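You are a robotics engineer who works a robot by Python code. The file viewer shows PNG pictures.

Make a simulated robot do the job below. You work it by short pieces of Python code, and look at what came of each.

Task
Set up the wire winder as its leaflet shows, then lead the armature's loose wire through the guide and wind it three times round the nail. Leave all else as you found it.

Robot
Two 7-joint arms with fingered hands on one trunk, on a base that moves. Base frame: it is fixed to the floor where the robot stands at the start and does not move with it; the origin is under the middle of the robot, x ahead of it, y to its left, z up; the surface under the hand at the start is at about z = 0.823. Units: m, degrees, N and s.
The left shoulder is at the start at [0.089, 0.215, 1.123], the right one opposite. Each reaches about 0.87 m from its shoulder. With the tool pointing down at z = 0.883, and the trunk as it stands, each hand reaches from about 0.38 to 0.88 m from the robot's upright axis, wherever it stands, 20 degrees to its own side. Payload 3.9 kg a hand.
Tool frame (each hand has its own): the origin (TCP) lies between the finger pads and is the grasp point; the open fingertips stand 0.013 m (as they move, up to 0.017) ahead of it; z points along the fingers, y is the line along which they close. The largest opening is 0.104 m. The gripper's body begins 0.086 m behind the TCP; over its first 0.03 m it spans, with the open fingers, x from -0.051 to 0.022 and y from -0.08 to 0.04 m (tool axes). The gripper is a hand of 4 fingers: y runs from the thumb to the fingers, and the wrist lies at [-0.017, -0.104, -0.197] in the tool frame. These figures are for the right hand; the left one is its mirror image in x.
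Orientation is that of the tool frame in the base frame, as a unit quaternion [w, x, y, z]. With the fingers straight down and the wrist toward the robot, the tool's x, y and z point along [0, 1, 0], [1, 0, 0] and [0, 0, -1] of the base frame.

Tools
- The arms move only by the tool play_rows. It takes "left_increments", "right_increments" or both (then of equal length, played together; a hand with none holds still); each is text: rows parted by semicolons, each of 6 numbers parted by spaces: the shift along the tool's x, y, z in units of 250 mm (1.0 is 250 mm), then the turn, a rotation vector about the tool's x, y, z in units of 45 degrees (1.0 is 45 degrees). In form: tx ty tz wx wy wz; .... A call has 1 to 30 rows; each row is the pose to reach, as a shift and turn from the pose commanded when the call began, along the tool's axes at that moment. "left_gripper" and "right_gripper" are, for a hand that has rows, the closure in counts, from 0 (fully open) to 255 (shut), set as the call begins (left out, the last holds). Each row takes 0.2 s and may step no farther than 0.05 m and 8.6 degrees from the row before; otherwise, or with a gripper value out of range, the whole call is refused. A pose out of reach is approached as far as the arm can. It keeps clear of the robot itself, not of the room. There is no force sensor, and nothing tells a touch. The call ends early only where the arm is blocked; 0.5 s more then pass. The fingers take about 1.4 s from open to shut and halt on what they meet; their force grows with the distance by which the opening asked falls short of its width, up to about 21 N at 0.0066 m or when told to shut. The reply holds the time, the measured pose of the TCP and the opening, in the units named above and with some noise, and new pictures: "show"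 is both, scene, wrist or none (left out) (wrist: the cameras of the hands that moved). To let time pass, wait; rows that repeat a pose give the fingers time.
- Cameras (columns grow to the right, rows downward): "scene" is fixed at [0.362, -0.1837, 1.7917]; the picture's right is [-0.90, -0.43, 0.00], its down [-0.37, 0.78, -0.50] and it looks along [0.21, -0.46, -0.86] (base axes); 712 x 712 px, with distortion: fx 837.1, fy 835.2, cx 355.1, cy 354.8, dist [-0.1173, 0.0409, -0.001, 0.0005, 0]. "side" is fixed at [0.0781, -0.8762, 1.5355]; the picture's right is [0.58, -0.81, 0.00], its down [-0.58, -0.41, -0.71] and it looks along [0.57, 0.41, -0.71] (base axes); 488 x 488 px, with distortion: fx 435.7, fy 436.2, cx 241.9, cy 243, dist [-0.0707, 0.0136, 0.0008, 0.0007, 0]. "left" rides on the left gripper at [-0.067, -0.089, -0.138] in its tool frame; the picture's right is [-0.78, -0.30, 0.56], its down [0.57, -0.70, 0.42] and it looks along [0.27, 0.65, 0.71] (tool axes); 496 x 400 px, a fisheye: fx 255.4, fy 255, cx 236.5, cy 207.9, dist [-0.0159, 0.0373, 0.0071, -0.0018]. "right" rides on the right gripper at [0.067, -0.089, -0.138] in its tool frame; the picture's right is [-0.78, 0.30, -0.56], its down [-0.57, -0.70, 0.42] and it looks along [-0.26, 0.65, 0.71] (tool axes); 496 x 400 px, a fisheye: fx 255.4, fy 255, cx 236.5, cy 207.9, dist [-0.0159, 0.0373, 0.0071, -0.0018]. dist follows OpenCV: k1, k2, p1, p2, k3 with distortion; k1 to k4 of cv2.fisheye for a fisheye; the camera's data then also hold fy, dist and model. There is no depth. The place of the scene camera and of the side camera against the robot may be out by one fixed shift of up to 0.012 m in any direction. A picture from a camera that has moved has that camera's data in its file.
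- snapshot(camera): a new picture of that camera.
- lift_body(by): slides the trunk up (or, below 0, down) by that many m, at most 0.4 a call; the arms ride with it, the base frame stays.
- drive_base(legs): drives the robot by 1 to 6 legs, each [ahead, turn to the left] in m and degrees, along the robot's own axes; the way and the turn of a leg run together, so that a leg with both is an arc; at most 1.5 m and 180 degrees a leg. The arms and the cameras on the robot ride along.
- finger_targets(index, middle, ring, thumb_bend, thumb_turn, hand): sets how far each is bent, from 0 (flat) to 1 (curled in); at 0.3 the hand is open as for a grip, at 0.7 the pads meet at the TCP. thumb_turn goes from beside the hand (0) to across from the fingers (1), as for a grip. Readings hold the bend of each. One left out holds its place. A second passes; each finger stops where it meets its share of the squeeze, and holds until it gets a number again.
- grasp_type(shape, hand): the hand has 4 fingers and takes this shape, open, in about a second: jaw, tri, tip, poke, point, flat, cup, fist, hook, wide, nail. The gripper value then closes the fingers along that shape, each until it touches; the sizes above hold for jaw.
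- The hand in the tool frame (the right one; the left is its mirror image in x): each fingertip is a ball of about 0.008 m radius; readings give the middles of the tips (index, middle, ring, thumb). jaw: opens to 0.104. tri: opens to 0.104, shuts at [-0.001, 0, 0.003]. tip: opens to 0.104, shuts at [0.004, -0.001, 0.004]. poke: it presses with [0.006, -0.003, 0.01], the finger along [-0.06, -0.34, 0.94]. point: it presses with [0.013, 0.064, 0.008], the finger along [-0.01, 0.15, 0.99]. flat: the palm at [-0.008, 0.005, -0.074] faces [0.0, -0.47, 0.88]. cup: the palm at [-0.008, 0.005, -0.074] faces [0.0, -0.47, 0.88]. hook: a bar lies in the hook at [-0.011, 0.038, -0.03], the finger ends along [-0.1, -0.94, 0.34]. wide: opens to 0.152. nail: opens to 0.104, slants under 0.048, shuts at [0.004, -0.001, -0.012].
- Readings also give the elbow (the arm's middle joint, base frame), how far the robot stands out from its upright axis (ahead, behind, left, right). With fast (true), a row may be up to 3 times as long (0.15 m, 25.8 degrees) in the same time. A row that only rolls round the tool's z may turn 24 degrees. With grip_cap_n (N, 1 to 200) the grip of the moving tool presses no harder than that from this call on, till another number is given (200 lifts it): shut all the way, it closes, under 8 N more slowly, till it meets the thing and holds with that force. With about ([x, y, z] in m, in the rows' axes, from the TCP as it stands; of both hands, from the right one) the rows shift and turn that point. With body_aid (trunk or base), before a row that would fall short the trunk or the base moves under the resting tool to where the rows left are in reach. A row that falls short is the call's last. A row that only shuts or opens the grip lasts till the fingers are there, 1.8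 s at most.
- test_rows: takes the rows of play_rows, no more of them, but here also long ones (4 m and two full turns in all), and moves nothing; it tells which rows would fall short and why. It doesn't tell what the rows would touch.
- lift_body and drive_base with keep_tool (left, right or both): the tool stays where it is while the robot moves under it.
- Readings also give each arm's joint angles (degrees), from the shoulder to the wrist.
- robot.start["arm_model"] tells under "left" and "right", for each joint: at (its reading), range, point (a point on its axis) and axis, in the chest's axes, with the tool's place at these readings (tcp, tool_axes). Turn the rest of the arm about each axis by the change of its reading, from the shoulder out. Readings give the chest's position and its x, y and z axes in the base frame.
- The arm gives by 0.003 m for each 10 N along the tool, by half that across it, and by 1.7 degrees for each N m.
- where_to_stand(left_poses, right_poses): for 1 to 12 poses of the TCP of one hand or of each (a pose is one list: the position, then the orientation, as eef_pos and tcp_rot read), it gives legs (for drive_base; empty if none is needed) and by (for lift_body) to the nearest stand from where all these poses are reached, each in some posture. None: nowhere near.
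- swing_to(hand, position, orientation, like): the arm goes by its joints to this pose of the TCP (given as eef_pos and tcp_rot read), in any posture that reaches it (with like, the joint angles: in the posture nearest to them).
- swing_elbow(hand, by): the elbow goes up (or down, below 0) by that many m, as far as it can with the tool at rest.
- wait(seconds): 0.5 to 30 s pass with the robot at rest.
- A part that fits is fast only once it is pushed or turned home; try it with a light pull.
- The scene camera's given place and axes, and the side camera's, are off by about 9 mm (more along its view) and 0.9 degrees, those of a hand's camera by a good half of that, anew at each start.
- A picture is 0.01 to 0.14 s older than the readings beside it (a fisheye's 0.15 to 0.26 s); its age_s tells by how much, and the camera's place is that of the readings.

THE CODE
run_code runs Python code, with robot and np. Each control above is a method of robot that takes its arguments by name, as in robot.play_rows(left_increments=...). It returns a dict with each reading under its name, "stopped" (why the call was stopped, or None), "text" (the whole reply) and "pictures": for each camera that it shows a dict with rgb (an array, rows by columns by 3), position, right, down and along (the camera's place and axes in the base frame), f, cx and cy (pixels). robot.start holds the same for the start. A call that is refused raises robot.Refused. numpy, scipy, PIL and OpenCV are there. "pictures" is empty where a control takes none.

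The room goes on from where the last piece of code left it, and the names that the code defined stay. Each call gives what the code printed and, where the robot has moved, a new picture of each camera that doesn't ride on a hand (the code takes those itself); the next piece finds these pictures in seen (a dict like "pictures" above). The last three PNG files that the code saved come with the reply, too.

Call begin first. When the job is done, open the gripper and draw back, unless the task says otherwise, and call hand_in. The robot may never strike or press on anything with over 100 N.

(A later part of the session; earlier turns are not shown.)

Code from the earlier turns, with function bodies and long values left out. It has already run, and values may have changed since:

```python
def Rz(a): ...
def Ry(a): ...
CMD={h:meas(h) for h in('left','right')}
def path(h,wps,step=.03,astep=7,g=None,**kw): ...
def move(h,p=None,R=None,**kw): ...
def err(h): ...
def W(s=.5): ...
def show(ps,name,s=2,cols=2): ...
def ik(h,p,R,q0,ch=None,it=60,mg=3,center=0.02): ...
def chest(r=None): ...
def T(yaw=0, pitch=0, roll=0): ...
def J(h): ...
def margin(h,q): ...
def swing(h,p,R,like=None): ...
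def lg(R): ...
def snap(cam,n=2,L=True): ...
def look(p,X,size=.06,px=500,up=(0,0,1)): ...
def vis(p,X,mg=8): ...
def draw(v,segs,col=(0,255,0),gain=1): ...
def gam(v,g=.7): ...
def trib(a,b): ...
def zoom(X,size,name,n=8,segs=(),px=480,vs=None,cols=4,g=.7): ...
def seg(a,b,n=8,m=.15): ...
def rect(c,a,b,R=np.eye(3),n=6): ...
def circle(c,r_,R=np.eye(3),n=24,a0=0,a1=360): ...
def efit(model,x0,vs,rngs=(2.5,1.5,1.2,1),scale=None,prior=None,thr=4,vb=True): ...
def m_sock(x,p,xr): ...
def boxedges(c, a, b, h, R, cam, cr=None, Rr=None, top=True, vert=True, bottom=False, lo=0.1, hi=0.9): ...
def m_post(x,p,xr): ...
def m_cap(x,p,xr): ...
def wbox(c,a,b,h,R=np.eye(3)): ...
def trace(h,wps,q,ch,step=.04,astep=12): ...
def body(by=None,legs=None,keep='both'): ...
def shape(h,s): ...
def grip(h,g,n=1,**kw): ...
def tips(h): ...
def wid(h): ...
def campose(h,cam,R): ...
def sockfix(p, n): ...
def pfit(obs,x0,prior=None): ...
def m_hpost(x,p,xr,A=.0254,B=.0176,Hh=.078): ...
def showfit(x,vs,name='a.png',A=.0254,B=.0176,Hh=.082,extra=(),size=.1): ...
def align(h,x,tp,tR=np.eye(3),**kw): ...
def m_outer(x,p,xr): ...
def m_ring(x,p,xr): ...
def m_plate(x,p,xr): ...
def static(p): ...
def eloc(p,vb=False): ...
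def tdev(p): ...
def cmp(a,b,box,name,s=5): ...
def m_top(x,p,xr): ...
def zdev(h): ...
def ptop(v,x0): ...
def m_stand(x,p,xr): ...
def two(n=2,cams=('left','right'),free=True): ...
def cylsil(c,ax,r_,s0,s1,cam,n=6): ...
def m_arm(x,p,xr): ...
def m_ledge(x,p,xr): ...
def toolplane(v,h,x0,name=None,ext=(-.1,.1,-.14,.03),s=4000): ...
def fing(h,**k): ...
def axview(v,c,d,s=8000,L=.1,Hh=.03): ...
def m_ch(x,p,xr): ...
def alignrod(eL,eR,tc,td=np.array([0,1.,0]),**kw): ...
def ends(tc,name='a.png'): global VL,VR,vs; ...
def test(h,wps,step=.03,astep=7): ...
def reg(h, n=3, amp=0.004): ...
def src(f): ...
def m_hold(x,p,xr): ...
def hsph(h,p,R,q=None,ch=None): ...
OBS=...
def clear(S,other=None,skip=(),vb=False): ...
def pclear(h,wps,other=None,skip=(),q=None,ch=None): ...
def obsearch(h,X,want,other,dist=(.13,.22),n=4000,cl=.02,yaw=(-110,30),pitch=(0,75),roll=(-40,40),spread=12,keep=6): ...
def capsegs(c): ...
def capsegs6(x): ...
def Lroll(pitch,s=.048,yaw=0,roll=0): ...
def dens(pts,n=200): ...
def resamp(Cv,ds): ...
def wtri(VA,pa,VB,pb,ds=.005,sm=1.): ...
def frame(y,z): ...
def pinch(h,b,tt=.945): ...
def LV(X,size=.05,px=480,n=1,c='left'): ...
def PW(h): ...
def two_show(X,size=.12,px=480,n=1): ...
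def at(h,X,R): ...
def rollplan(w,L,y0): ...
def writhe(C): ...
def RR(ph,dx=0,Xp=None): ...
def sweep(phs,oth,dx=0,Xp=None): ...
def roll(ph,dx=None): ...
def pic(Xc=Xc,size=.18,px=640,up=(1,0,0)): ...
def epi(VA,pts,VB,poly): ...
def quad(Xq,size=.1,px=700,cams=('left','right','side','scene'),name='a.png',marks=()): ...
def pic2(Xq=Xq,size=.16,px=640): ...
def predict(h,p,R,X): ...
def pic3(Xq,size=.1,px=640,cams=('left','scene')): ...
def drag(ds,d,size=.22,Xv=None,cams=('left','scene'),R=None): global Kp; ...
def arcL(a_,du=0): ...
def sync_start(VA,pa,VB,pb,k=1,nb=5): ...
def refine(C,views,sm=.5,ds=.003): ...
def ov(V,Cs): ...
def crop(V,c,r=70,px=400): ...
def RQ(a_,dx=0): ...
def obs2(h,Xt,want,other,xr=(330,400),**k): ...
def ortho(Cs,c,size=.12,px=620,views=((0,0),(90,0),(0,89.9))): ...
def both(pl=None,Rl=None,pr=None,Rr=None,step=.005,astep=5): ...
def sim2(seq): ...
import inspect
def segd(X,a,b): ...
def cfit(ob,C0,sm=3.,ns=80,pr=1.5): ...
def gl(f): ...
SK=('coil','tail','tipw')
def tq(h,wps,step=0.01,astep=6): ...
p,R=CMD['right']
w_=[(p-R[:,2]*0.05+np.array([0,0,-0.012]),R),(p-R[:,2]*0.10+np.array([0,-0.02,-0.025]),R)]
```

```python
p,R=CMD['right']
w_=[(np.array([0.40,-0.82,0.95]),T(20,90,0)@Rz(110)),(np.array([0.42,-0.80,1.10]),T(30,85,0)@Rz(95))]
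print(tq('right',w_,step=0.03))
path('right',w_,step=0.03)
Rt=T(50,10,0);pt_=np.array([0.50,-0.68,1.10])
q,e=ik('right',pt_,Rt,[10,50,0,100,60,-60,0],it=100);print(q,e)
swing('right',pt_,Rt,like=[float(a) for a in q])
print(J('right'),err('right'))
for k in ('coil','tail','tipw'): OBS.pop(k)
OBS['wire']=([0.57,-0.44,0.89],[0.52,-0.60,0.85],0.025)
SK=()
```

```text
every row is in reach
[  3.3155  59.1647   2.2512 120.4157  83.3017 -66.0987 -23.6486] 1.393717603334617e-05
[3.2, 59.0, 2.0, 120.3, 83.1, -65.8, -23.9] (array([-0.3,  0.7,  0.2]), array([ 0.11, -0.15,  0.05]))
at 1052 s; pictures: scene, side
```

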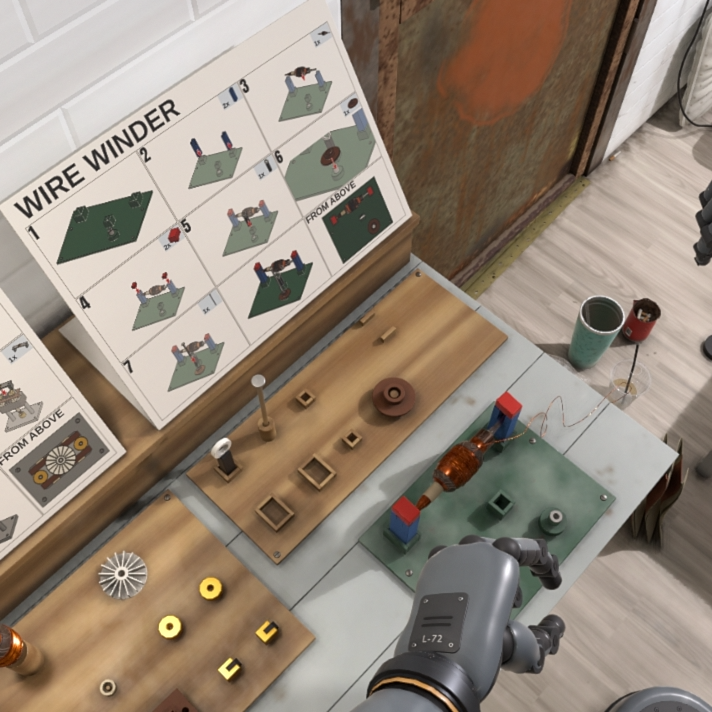

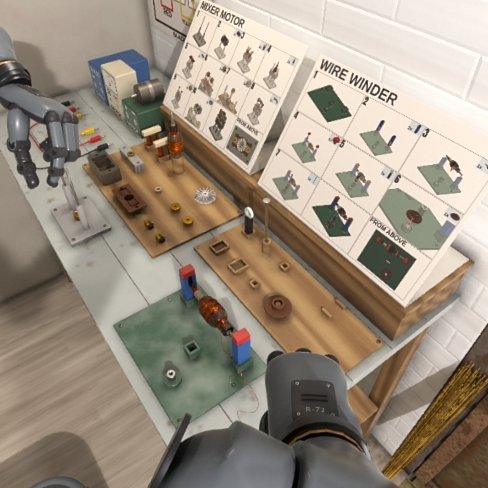

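```python
c0=chest();print(c0[0])
GH=np.array([0.791,-0.226,0.8955]); GS=np.array([0.5261,-0.4138,0.8935])
for du,cz in ((0,1.16),(0,1.24),(0.05,1.16),(0.1,1.16),(0.1,1.24)):
    ch=(np.array([c0[0][0]+du,c0[0][1],cz]),c0[1])
    R=T(0)
    q0=[10,40,0,100,60,-40,0]
    out=[]
    for P in (GH+[0,0,.13],GH,GS+[0,0,.13],GS):
        q,e=ik('left',*at('left',P,R),q0,ch,it=150);q0=q
        out.append((np.round(q),round(e*1e3,1),round(margin('left',q)),clear(hsph('left',*at('left',P,R),q,ch),None,('guide',))))
    print(du,cz);[print('  ',o) for o in out]
```

```text
[-0.0219 -0.3987  1.3383]
0 1.16
   (array([ 75.,  25., -32.,  45.,  38., -72.,  24.]), np.float64(0.0), 43, (np.float64(0.05085099653379549), 'leaf'))
   (array([ 66.,  21., -38.,  42.,  37., -59.,  27.]), np.float64(0.0), 40, (np.float64(-0.015637684486221368), 'ledge'))
   (array([ 74.,  44., -63., 119.,  50., -94.,  84.]), np.float64(0.1), 21, (np.float64(0.09914082249665884), 'wire'))
   (array([ 67.,  43., -78., 116.,  36., -82.,  91.]), np.float64(0.0), 28, (np.float64(-0.006678838529242424), 'arm'))
0 1.24
   (array([ 68.,  22., -32.,  44.,  34., -66.,  25.]), np.float64(0.0), 42, (np.float64(0.05085099653379549), 'leaf'))
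   (array([ 69.,  20., -64.,  29.,  57., -43.,  30.]), np.float64(0.1), 27, (np.float64(-0.015637684486221368), 'ledge'))
   (array([ 63.,  41., -66., 117.,  37., -91.,  84.]), np.float64(0.0), 24, (np.float64(0.09914082249665884), 'wire'))
   (array([ 55.,  37., -77., 108.,  23., -78.,  88.]), np.float64(0.0), 36, (np.float64(-0.006678838529242424), 'arm'))
0.05 1.16
   (array([ 64.,  32., -31.,  70.,  37., -81.,  32.]), np.float64(0.0), 34, (np.float64(0.05085099653379549), 'leaf'))
   (array([ 54.,  31., -38.,  68.,  34., -67.,  36.]), np.float64(0.0), 48, (np.float64(-0.015637684486221368), 'ledge'))
   (array([ 78.,  49., -67., 129.,  54., -95.,  93.]), np.float64(0.1), 15, (np.float64(0.09914082249665884), 'wire'))
   (array([ 70.,  46., -83., 125.,  35., -85.,  99.]), np.float64(0.0), 19, (np.float64(-0.006678838529242424), 'arm'))
0.1 1.16
   (array([ 56.,  38., -31.,  87.,  39., -87.,  38.]), np.float64(0.0), 28, (np.float64(0.05085099653379549), 'leaf'))
   (array([ 47.,  38., -39.,  85.,  34., -72.,  43.]), np.float64(0.0), 43, (np.float64(-0.015637684486221368), 'ledge'))
   (array([ 84.,  53., -72., 138.,  58., -95., 102.]), np.float64(0.1), 6, (np.float64(0.09914082249665884), 'wire'))
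   (array([ 73.,  48., -89., 134.,  35., -88., 107.]), np.float64(0.1), 10, (np.float64(-0.006678838529242424), 'arm'))
0.1 1.24
   (array([ 47.,  33., -29.,  86.,  30., -81.,  36.]), np.float64(0.0), 34, (np.float64(0.05085099653379549), 'leaf'))
   (array([ 40.,  30., -37.,  78.,  25., -65.,  39.]), np.float64(0.0), 50, (np.float64(-0.015637684486221368), 'ledge'))
   (array([  58.,   42.,  -68.,  135.,   33., -103.,   93.]), np.float64(0.1), 9, (np.float64(0.09914082249665884), 'wire'))
   (array([ 49.,  40., -82., 124.,  15., -89.,  96.]), np.float64(0.0), 20, (np.float64(-0.006678838529242424), 'arm'))
at 1052 s; pictures: none, as the robot has not moved
```

```python
GH=np.array([0.791,-0.226,0.869]); GS=np.array([0.5261,-0.4138,0.867])
for ang in (35,50):
 R=Ry(-ang)@T(-90)
 print(R)
 for du,cz in ((0,1.16),(0,1.24),(0.05,1.2),(0.1,1.24)):
    ch=(np.array([c0[0][0]+du,c0[0][1],cz]),c0[1])
    q0=J('left')
    out=[]
    for P in (GH+[0,0,.13],GH,GS+[0,0,.13],GS):
        q,e=ik('left',*at('left',P,R),q0,ch,it=150);q0=q
        out.append((np.round(q),round(e*1e3,1),round(margin('left',q)),clear(hsph('left',*at('left',P,R),q,ch),None,('guide',))))
    print(ang,du,cz);[print('  ',o) for o in out]
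```

```text
[[ 0.8192  0.      0.5736]
 [ 0.     -1.      0.    ]
 [ 0.5736  0.     -0.8192]]
35 0 1.16
   (array([ 71.,  29., -24.,  43.,  77., -69., -90.]), np.float64(0.0), 41, (np.float64(0.02749868925929904), 'nail'))
   (array([  72.,   21.,  -29.,   21.,   86.,  -58., -109.]), np.float64(0.1), 19, (np.float64(-0.008186058665317866), 'nail'))
   (array([ 39.,  30., -34., 123.,  45., -77., -33.]), np.float64(0.0), 21, (np.float64(0.07513642152171748), 'wire'))
   (array([ 28.,  32., -44., 117.,  36., -60., -38.]), np.float64(0.0), 27, (np.float64(-0.010010366744318704), 'wire'))
35 0 1.24
   (array([ 67.,  25., -23.,  38.,  77., -63., -97.]), np.float64(0.0), 36, (np.float64(0.02749868925929904), 'nail'))
   (array([  72.,   16.,  -31.,    8.,   94.,  -52., -122.]), np.float64(24.1), 6, (np.float64(-0.008186058665317866), 'nail'))
   (array([  93.,   -2., -111.,    5.,  161.,  -66.,  -91.]), np.float64(205.3), 3, (np.float64(0.07513642152171748), 'wire'))
   (array([  76.,   -4., -106.,    5.,  161.,  -50., -107.]), np.float64(176.9), 3, (np.float64(-0.010010366744318704), 'wire'))
35 0.05 1.2
   (array([ 54.,  35., -23.,  70.,  74., -68., -79.]), np.float64(0.0), 47, (np.float64(0.02749868925929904), 'nail'))
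   (array([ 49.,  29., -26.,  60.,  75., -57., -91.]), np.float64(0.0), 52, (np.float64(-0.008186058665317866), 'nail'))
   (array([ 31.,  34., -40., 132.,  38., -73., -29.]), np.float64(0.0), 12, (np.float64(0.07513642152171748), 'wire'))
   (array([ 20.,  35., -50., 122.,  27., -56., -34.]), np.float64(0.0), 22, (np.float64(-0.010010366744318704), 'wire'))
35 0.1 1.24
   (array([ 41.,  38., -22.,  86.,  71., -66., -74.]), np.float64(0.0), 49, (np.float64(0.02749868925929904), 'nail'))
   (array([ 37.,  33., -27.,  74.,  71., -54., -86.]), np.float64(0.0), 56, (np.float64(-0.008186058665317866), 'nail'))
   (array([ 19.,  31., -44., 138.,  27., -74., -31.]), np.float64(0.1), 6, (np.float64(0.07513642152171748), 'wire'))
   (array([  9.,  33., -52., 125.,  17., -53., -36.]), np.float64(0.0), 19, (np.float64(-0.010010366744318704), 'wire'))
[[ 0.6428  0.      0.766 ]
 [ 0.     -1.      0.    ]
 [ 0.766   0.     -0.6428]]
50 0 1.16
   (array([ 56.,  33., -21.,  67.,  71., -57., -89.]), np.float64(0.0), 56, (np.float64(0.025898304435727194), 'nail'))
   (array([  50.,   28.,  -23.,   57.,   75.,  -47., -103.]), np.float64(0.0), 51, (np.float64(-0.007180994931060197), 'nail'))
   (array([ 31.,  29., -38., 129.,  27., -69., -39.]), np.float64(0.0), 15, (np.float64(0.0765643996552087), 'wire'))
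   (array([ 18.,  30., -46., 120.,  16., -50., -42.]), np.float64(0.0), 24, (np.float64(-0.0022245597216351), 'wire'))
50 0 1.24
   (array([ 51.,  30., -22.,  62.,  72., -51., -96.]), np.float64(0.0), 53, (np.float64(0.025898304435727194), 'nail'))
   (array([  53.,   21.,  -21.,   39.,   82.,  -43., -121.]), np.float64(0.1), 37, (np.float64(-0.007180994931060197), 'nail'))
   (array([ 19.,  23., -40., 124.,  19., -61., -48.]), np.float64(0.0), 20, (np.float64(0.0765643996552087), 'wire'))
   (array([ 11.,  23., -46., 110.,  13., -41., -50.]), np.float64(0.0), 34, (np.float64(-0.0022245597216351), 'wire'))
50 0.05 1.2
   (array([ 43.,  36., -20.,  84.,  67., -55., -83.]), np.float64(0.0), 59, (np.float64(0.025898304435727194), 'nail'))
   (array([ 38.,  31., -25.,  73.,  71., -44., -96.]), np.float64(0.0), 54, (np.float64(-0.007180994931060197), 'nail'))
   (array([ 18.,  26., -42., 135.,  17., -69., -42.]), np.float64(0.0), 9, (np.float64(0.0765643996552087), 'wire'))
   (array([  7.,  28., -49., 123.,   7., -47., -44.]), np.float64(0.0), 21, (np.float64(-0.0022245597216351), 'wire'))
50 0.1 1.24
   (array([ 31.,  38., -20.,  96.,  63., -53., -80.]), np.float64(0.0), 48, (np.float64(0.025898304435727194), 'nail'))
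   (array([ 27.,  33., -26.,  83.,  67., -40., -93.]), np.float64(0.0), 56, (np.float64(-0.007180994931060197), 'nail'))
   (array([  4.,  23., -47., 139.,   5., -66., -47.]), np.float64(0.1), 5, (np.float64(0.0765643996552087), 'wire'))
   (array([ -5.,  26., -51., 123.,  -1., -42., -47.]), np.float64(0.0), 21, (np.float64(-0.0022245597216351), 'wire'))
at 1052 s; pictures: none, as the robot has not moved
```

```python
body(by=-0.13)
RG=Ry(-50)@T(-90); zg=RG[:,2]
pinch('left',.60)
w_=[(np.array([0.58,-0.22,1.08]),Ry(-45)@T(-80)),at('left',GH-zg*0.10,RG),at('left',GH-zg*0.045,RG)]
print(pclear('left',w_,other=hsph('right',*CMD['right'])),tq('left',w_,step=0.03))
SL=hsph('left',*w_[-1])
print(obs2('right',GH,np.array([-0.2,-0.75,0.6]),SL,dist=(0.15,0.22),n=3000,yaw=(0,130),pitch=(0,70),roll=(-40,50),cl=0.025))
```

```text
None [-0.021  -0.3989  1.2109] (array([ 0.1, -0.6,  0. ]), array([-0.08, -0.21,  0.04])) (array([-0.6,  0. ,  0.7]), array([ 0.15,  0.08, -0.03])) [25.5, 41.8, 14.1, 127.8, 101.6, -95.3, 22.4] [14.2, 65.9, 10.3, 121.1, 93.5, -76.8, -14.4]
pinch 0.6 [-0.0085  0.02    0.0038] [-0.0083 -0.023   0.0027] [0.6, 0.93, 0.95, 0.6, 0.96]
(np.float64(-0.003), 'guide', 'margin', 16, 'err', np.float64(0.0), array([ 45.,  38., -36.,  70.,  81., -38., -94.])) every row is in reach
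[]
at 1055 s; pictures: scene, side
```

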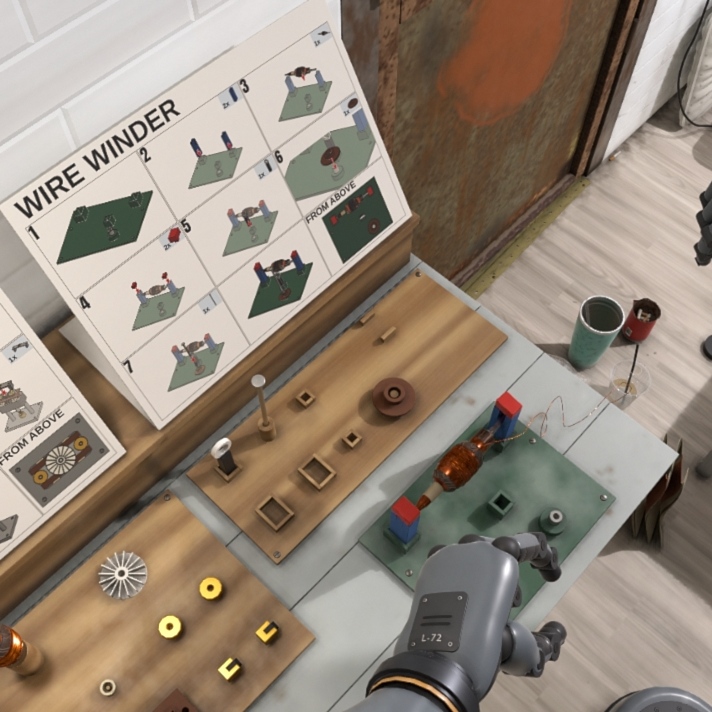

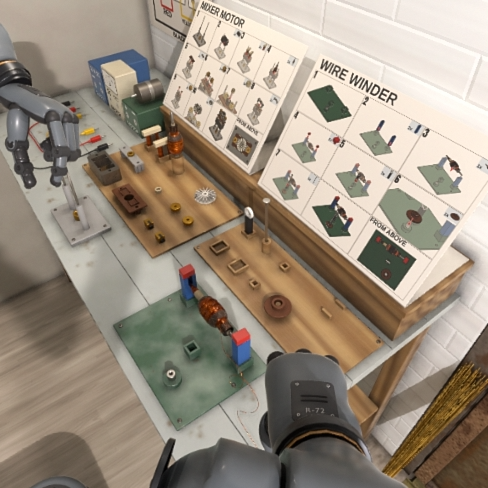

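```python
w_=[(np.array([0.58,-0.22,1.08]),Ry(-45)@T(-80)),at('left',GH-zg*0.10,RG),at('left',GH-zg*0.055,RG)]
path('left',w_,step=0.025)
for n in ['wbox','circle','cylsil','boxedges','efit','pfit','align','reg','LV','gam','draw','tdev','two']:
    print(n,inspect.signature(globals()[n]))
print(obs2('right',GH,np.array([0.2,0.75,-0.6]),SL,dist=(0.15,0.22),n=3000,yaw=(0,130),pitch=(0,70),roll=(-40,50),cl=0.025))
Vq=quad(GH,size=0.12,px=800,cams=('left','scene'),marks=[GH,PW('left')])
```

```text
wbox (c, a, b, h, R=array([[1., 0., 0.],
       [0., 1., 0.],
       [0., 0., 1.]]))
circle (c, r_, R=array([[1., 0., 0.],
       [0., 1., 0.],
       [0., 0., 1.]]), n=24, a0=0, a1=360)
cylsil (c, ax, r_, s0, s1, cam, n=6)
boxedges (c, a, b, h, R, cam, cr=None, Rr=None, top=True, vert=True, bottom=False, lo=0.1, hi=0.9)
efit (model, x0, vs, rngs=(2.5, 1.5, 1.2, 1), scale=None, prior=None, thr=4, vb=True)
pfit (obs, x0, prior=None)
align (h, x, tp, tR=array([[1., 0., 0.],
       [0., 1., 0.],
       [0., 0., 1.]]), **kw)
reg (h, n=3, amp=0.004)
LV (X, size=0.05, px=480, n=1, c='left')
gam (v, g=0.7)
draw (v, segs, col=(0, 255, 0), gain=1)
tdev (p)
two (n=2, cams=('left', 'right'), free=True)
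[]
at 1060 s; pictures: scene, side, a.png
```

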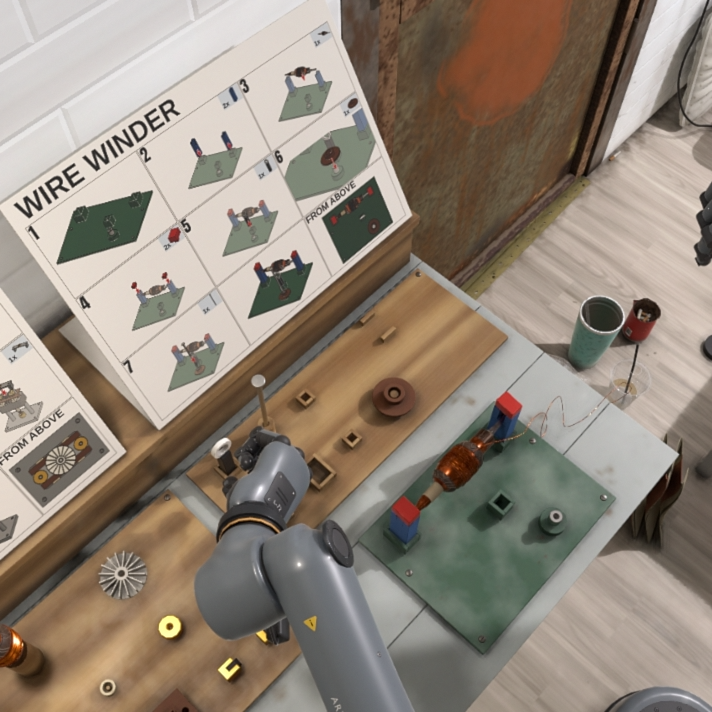

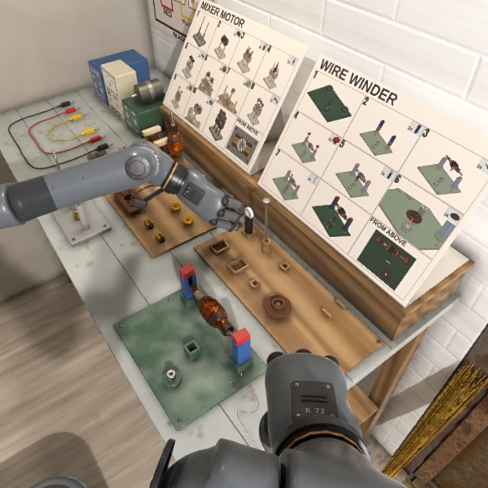

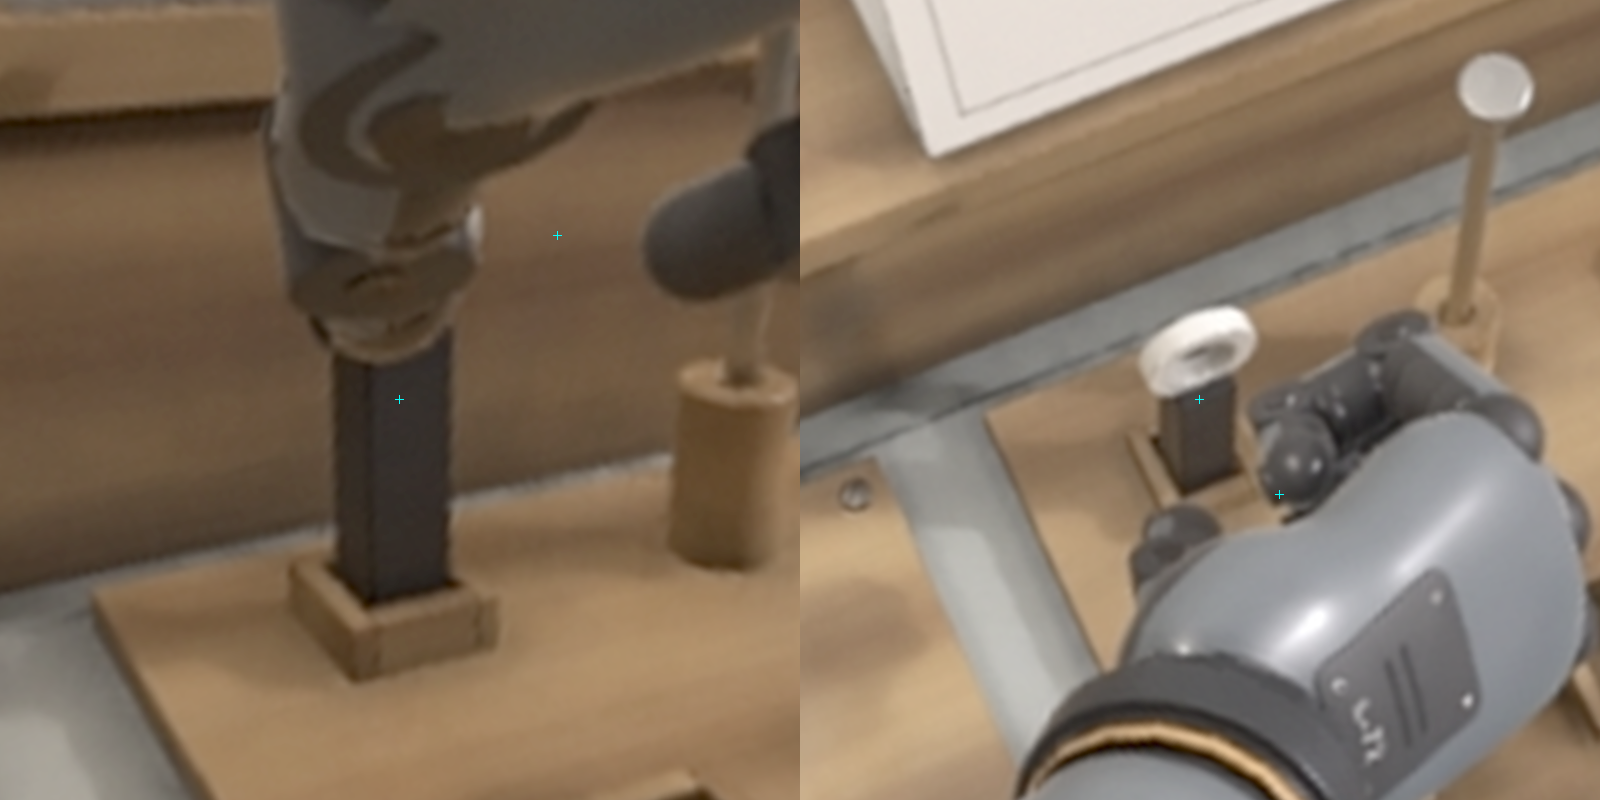

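```python
GH=np.array([0.791,-0.2252,0.872])
path('left',[at('left',GH-zg*0.03,RG),at('left',GH,RG)],step=0.008)
Vq=quad(GH,size=0.09,px=700,cams=('left','scene','side'),marks=[GH,PW('left')])
```

```text
at 1062 s; pictures: scene, side, a.png
```

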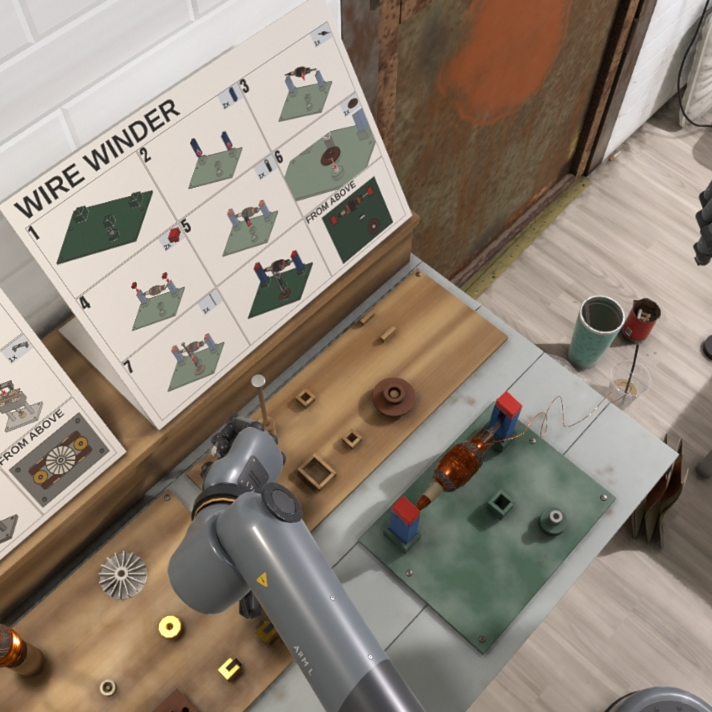

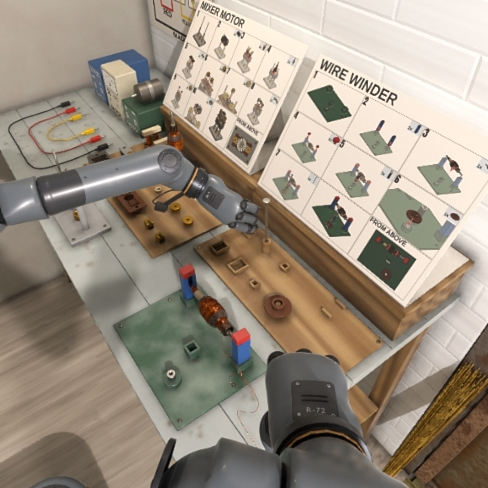

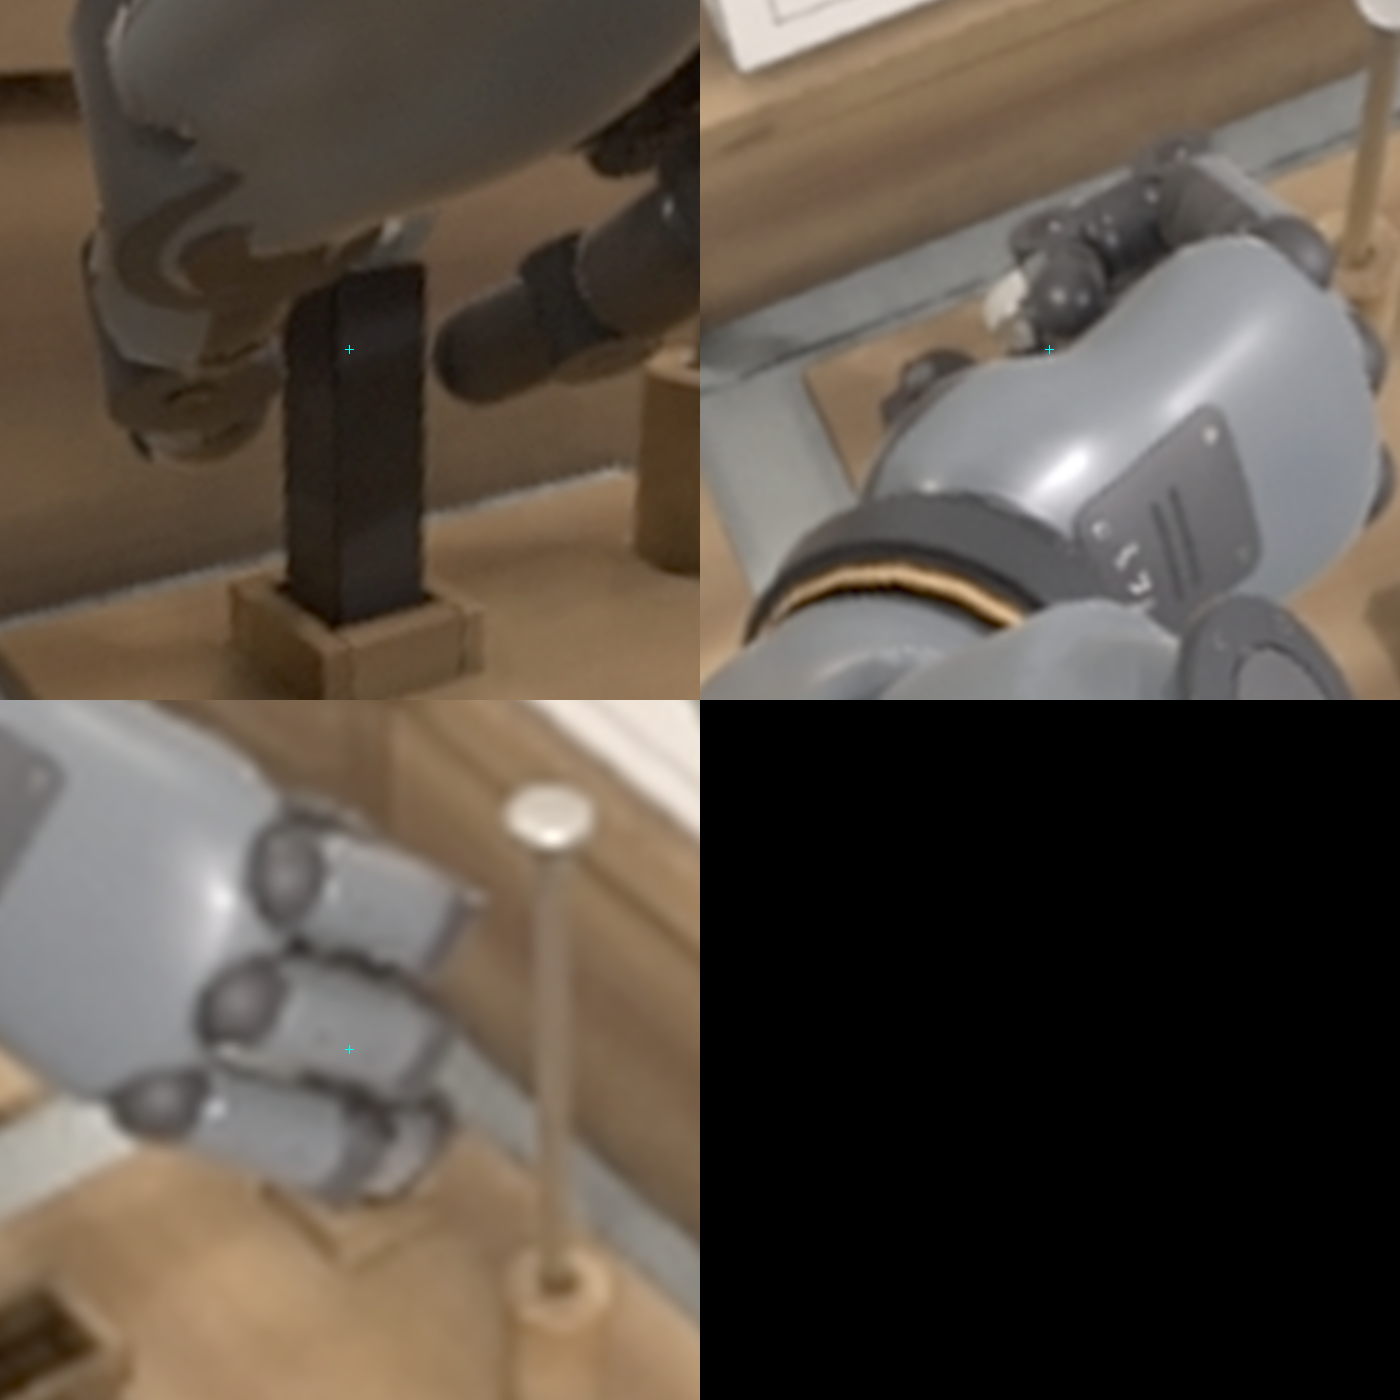

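```python
v=LV(np.array([0.791,-0.2252,0.855]),size=0.08,px=800,n=2)
print(type(v))
sg=wbox(np.array([0.791,-0.2252,0.856]),0.014,0.014,0.054)
print(np.array(sg).shape, np.array(sg).reshape(-1,3).min(0),np.array(sg).reshape(-1,3).max(0))
show([gam(v,0.6)],'a.png',s=1,cols=1)
```

```text
<class 'dict'>
Traceback (most recent call last):
  File "code271", line 4, in <module>
    print(np.array(sg).shape, np.array(sg).reshape(-1,3).min(0),np.array(sg).reshape(-1,3).max(0))
          ~~~~~~~~^^^^
ValueError: setting an array element with a sequence. The requested array has an inhomogeneous shape after 1 dimensions. The detected shape was (6,) + inhomogeneous part.
at 1062 s; pictures: none, as the robot has not moved
```

```python
print([np.array(s).tolist() for s in sg])
def bx(c,a,b,z0,z1,R=np.eye(3)):
    c=np.array(c,float)
    P=[np.array([sx*a/2,sy*b/2,0]) for sx,sy in ((-1,-1),(-1,1),(1,1),(1,-1))]
    lo=[c+R@(p+[0,0,z0]) for p in P];hi=[c+R@(p+[0,0,z1]) for p in P]
    return [np.array(lo+[lo[0]]),np.array(hi+[hi[0]])]+[np.array([l,h_]) for l,h_ in zip(lo,hi)]
v2=gam(v,0.6)
r=draw(v2,bx([0.791,-0.2252,0],0.014,0.014,0.829,0.883)+bx([0.791,-0.2252,0],0.0235,0.0235,0.829,0.839))
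show([r if r is not None else v2],'a.png',s=1,cols=1)
```

```text
[[[0.798, -0.2182, 0.856], [0.784, -0.2182, 0.856], [0.784, -0.23220000000000002, 0.856], [0.798, -0.23220000000000002, 0.856], [0.798, -0.2182, 0.856]], [[0.798, -0.2182, 0.8019999999999999], [0.784, -0.2182, 0.8019999999999999], [0.784, -0.23220000000000002, 0.8019999999999999], [0.798, -0.23220000000000002, 0.8019999999999999], [0.798, -0.2182, 0.8019999999999999]], [[0.798, -0.2182, 0.856], [0.798, -0.2182, 0.8019999999999999]], [[0.784, -0.2182, 0.856], [0.784, -0.2182, 0.8019999999999999]], [[0.784, -0.23220000000000002, 0.856], [0.784, -0.23220000000000002, 0.8019999999999999]], [[0.798, -0.23220000000000002, 0.856], [0.798, -0.23220000000000002, 0.8019999999999999]]]
at 1062 s; pictures: a.png
```

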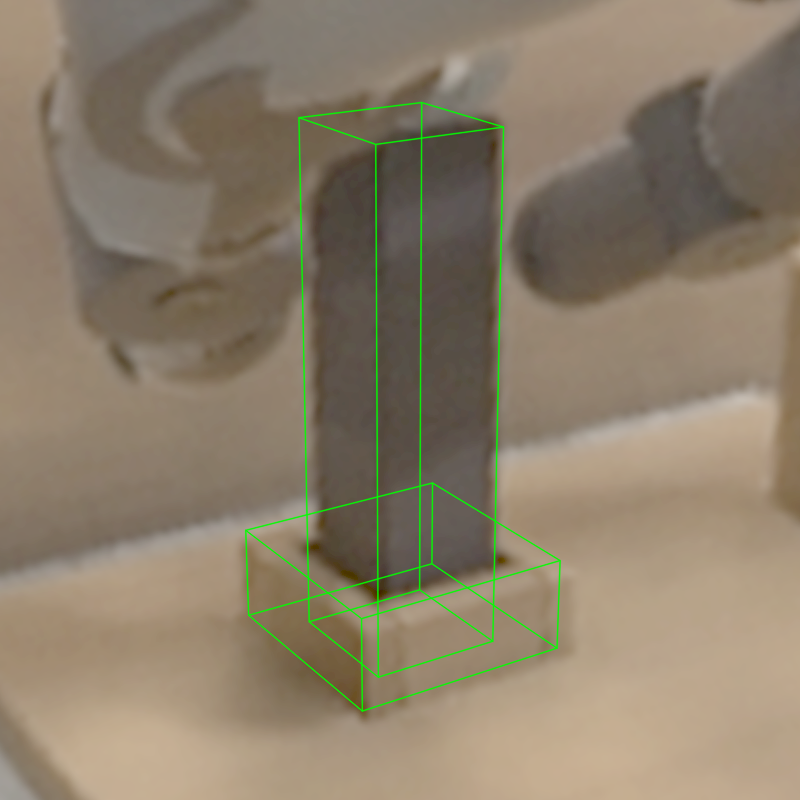

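```python
GH=np.array([0.791,-0.2255,0.872])
move('left',*at('left',GH,RG),grip_cap_n=8)
for b in (.64,.665,.69,.73): pinch('left',b)
print(wid('left'))
v=LV(np.array([0.791,-0.2252,0.855]),size=0.08,px=800,n=2)
v2=gam(v,0.6)
r=draw(v2,bx([0.791,-0.2255,0],0.014,0.014,0.829,0.883))
show([r if r is not None else v2],'a.png',s=1,cols=1)
```

```text
pinch 0.64 [-0.0081  0.0167  0.0036] [-0.0082 -0.0182  0.0033] [0.64, 0.93, 0.95, 0.63, 0.96]
pinch 0.665 [-0.0083  0.0133  0.004 ] [-0.007  -0.0158  0.0042] [0.66, 0.93, 0.95, 0.67, 0.97]
pinch 0.69 [-0.0081  0.0163  0.0054] [-0.0048 -0.0102  0.0036] [0.62, 0.93, 0.95, 0.7, 0.99]
pinch 0.73 [-0.0085  0.0192  0.0059] [-0.007  -0.006   0.0022] [0.59, 0.93, 0.95, 0.72, 0.98]
0.011
at 1067 s; pictures: scene, side, a.png
```

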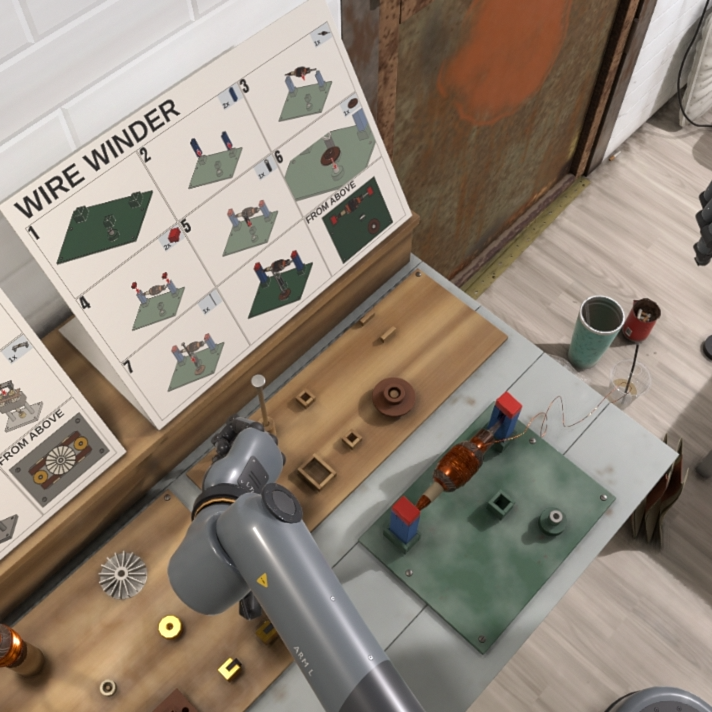

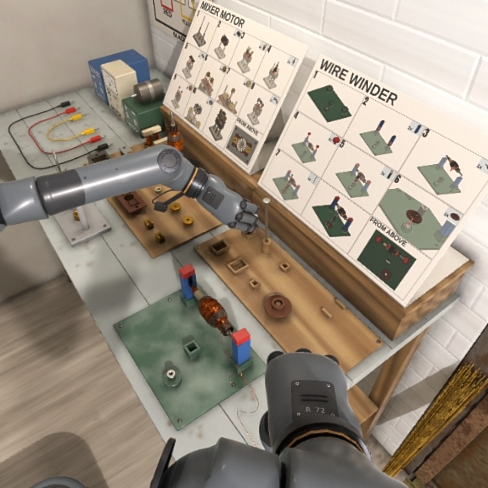

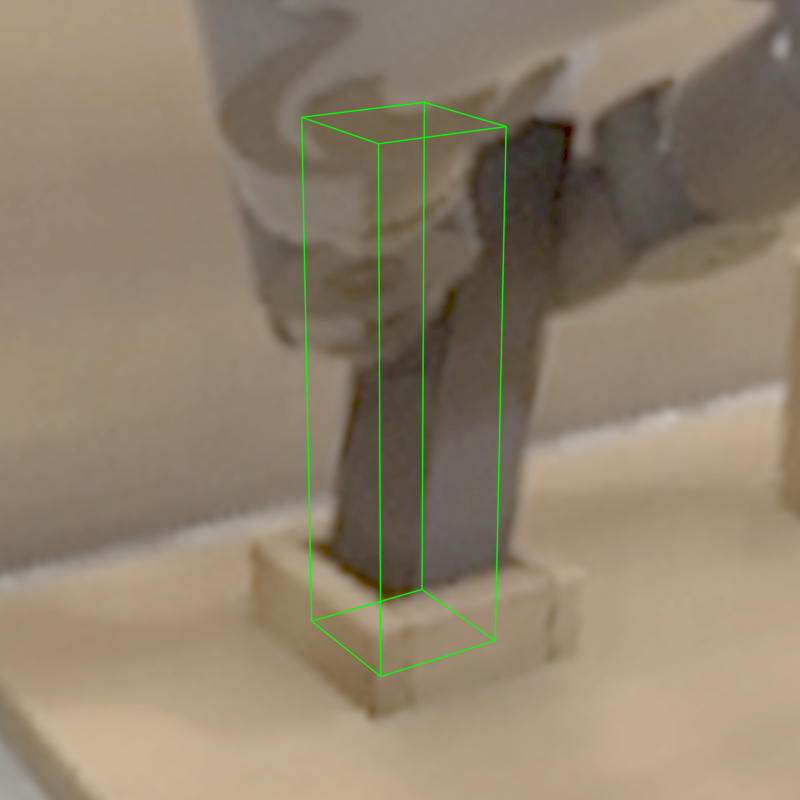

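```python
pinch('left',.66);pinch('left',.61)
grip('left',150,n=4,grip_cap_n=8)
print(tips('left'),wid('left'))
v=LV(np.array([0.791,-0.2252,0.855]),size=0.08,px=800,n=2)
v2=gam(v,0.6)
r=draw(v2,bx([0.791,-0.2255,0],0.014,0.014,0.829,0.883))
show([r if r is not None else v2],'a.png',s=1,cols=1)
```

```text
pinch 0.66 [-0.0084  0.0147  0.0055] [-0.0074 -0.0162  0.0034] [0.64, 0.93, 0.95, 0.66, 0.97]
pinch 0.61 [-0.0084  0.0202  0.0051] [-0.0068 -0.0224  0.0028] [0.6, 0.93, 0.95, 0.61, 0.96]
[[-0.0091  0.0281  0.0048]
 [ 0.0106 -0.0036 -0.0456]
 [ 0.0306 -0.0071 -0.0538]
 [-0.0001 -0.0295  0.0033]] 0.0406
at 1071 s; pictures: scene, side, a.png
```

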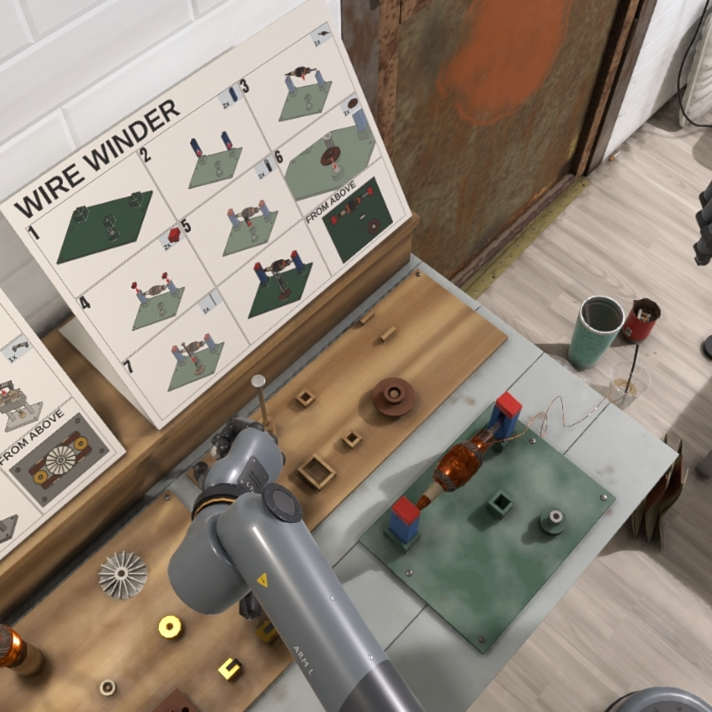

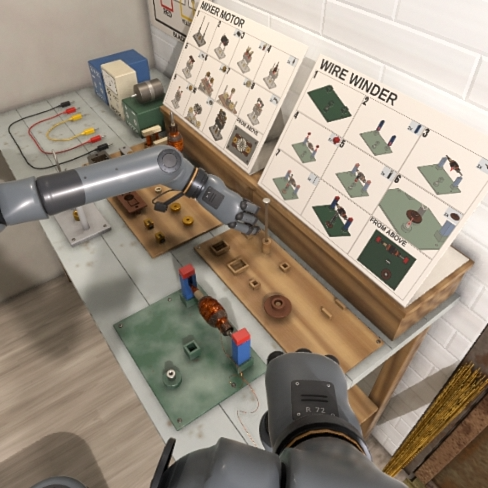

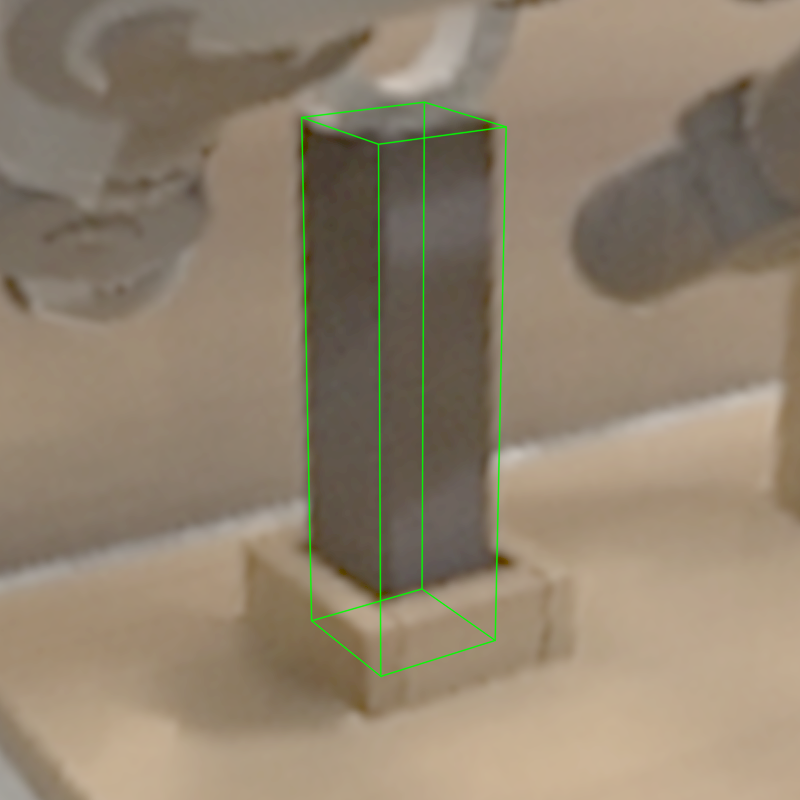

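```python
move('left',*at('left',GH+[0,0.0004,0],RG),grip_cap_n=200)
for b in (.62,.655,.668,.678): pinch('left',b)
print(wid('left'))
v=LV(np.array([0.791,-0.2252,0.855]),size=0.08,px=800,n=2)
v2=gam(v,0.6)
r=draw(v2,bx([0.791,-0.2255,0],0.014,0.014,0.829,0.883))
show([r if r is not None else v2],'a.png',s=1,cols=1)
```

```text
pinch 0.62 [-0.0081  0.0175  0.0046] [-0.0075 -0.0194  0.0032] [0.62, 0.93, 0.95, 0.61, 0.96]
pinch 0.655 [-0.0078  0.0143  0.0043] [-0.0077 -0.0163  0.0028] [0.65, 0.93, 0.95, 0.64, 0.97]
pinch 0.668 [-0.008   0.0132  0.0052] [-0.0061 -0.0149  0.004 ] [0.66, 0.93, 0.95, 0.67, 0.97]
pinch 0.678 [-0.0078  0.0138  0.0048] [-0.0075 -0.0132  0.0029] [0.64, 0.93, 0.95, 0.68, 0.96]
0.0115
at 1075 s; pictures: scene, side, a.png
```

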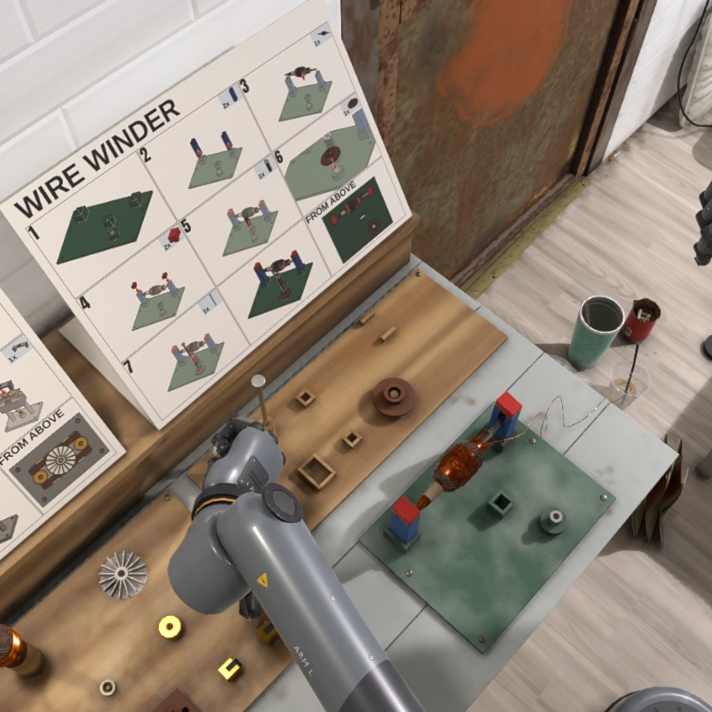

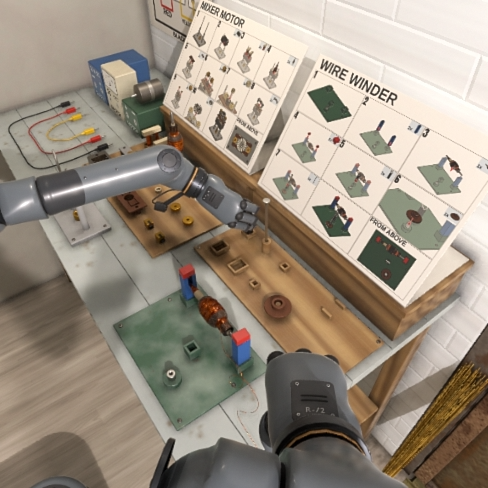

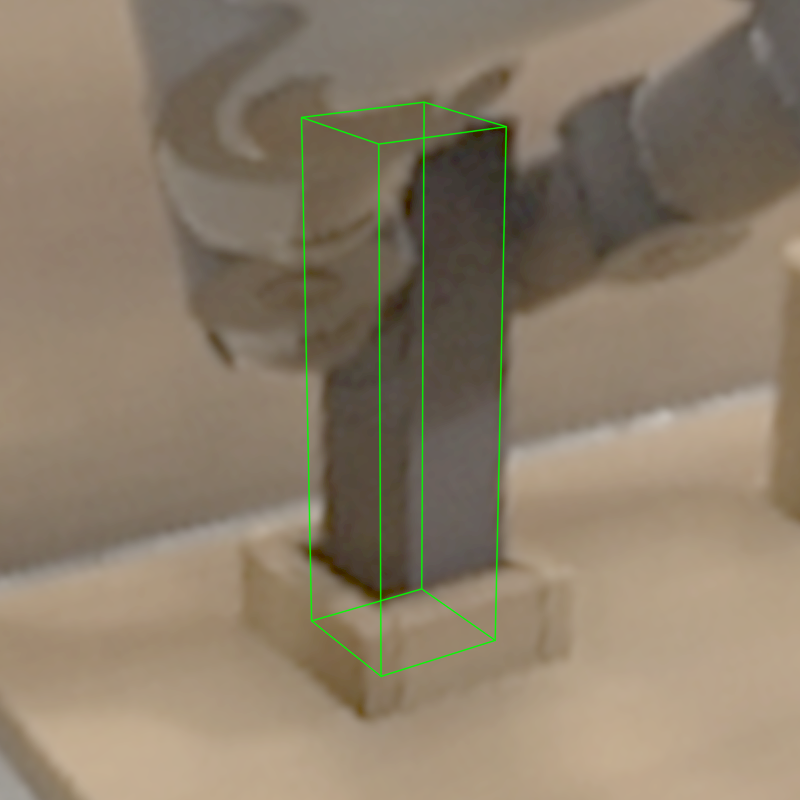

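```python
p,R=CMD['left']
path('left',[(p+[0,0.0008,0.004],R),(p+[0,0.0008,0.016],R)],step=0.003)
path('left',[(p+[0,0.0008,0.035],R)],step=0.008)
print(tips('left')[[0,3]],wid('left'))
Vq=quad(PW('left')+[0,0,-0.015],size=0.11,px=700,cams=('left','side'))
```

```text
[[-0.0078  0.0138  0.0048]
 [-0.0079 -0.0122  0.0027]] 0.0116
at 1077 s; pictures: scene, side, a.png
```

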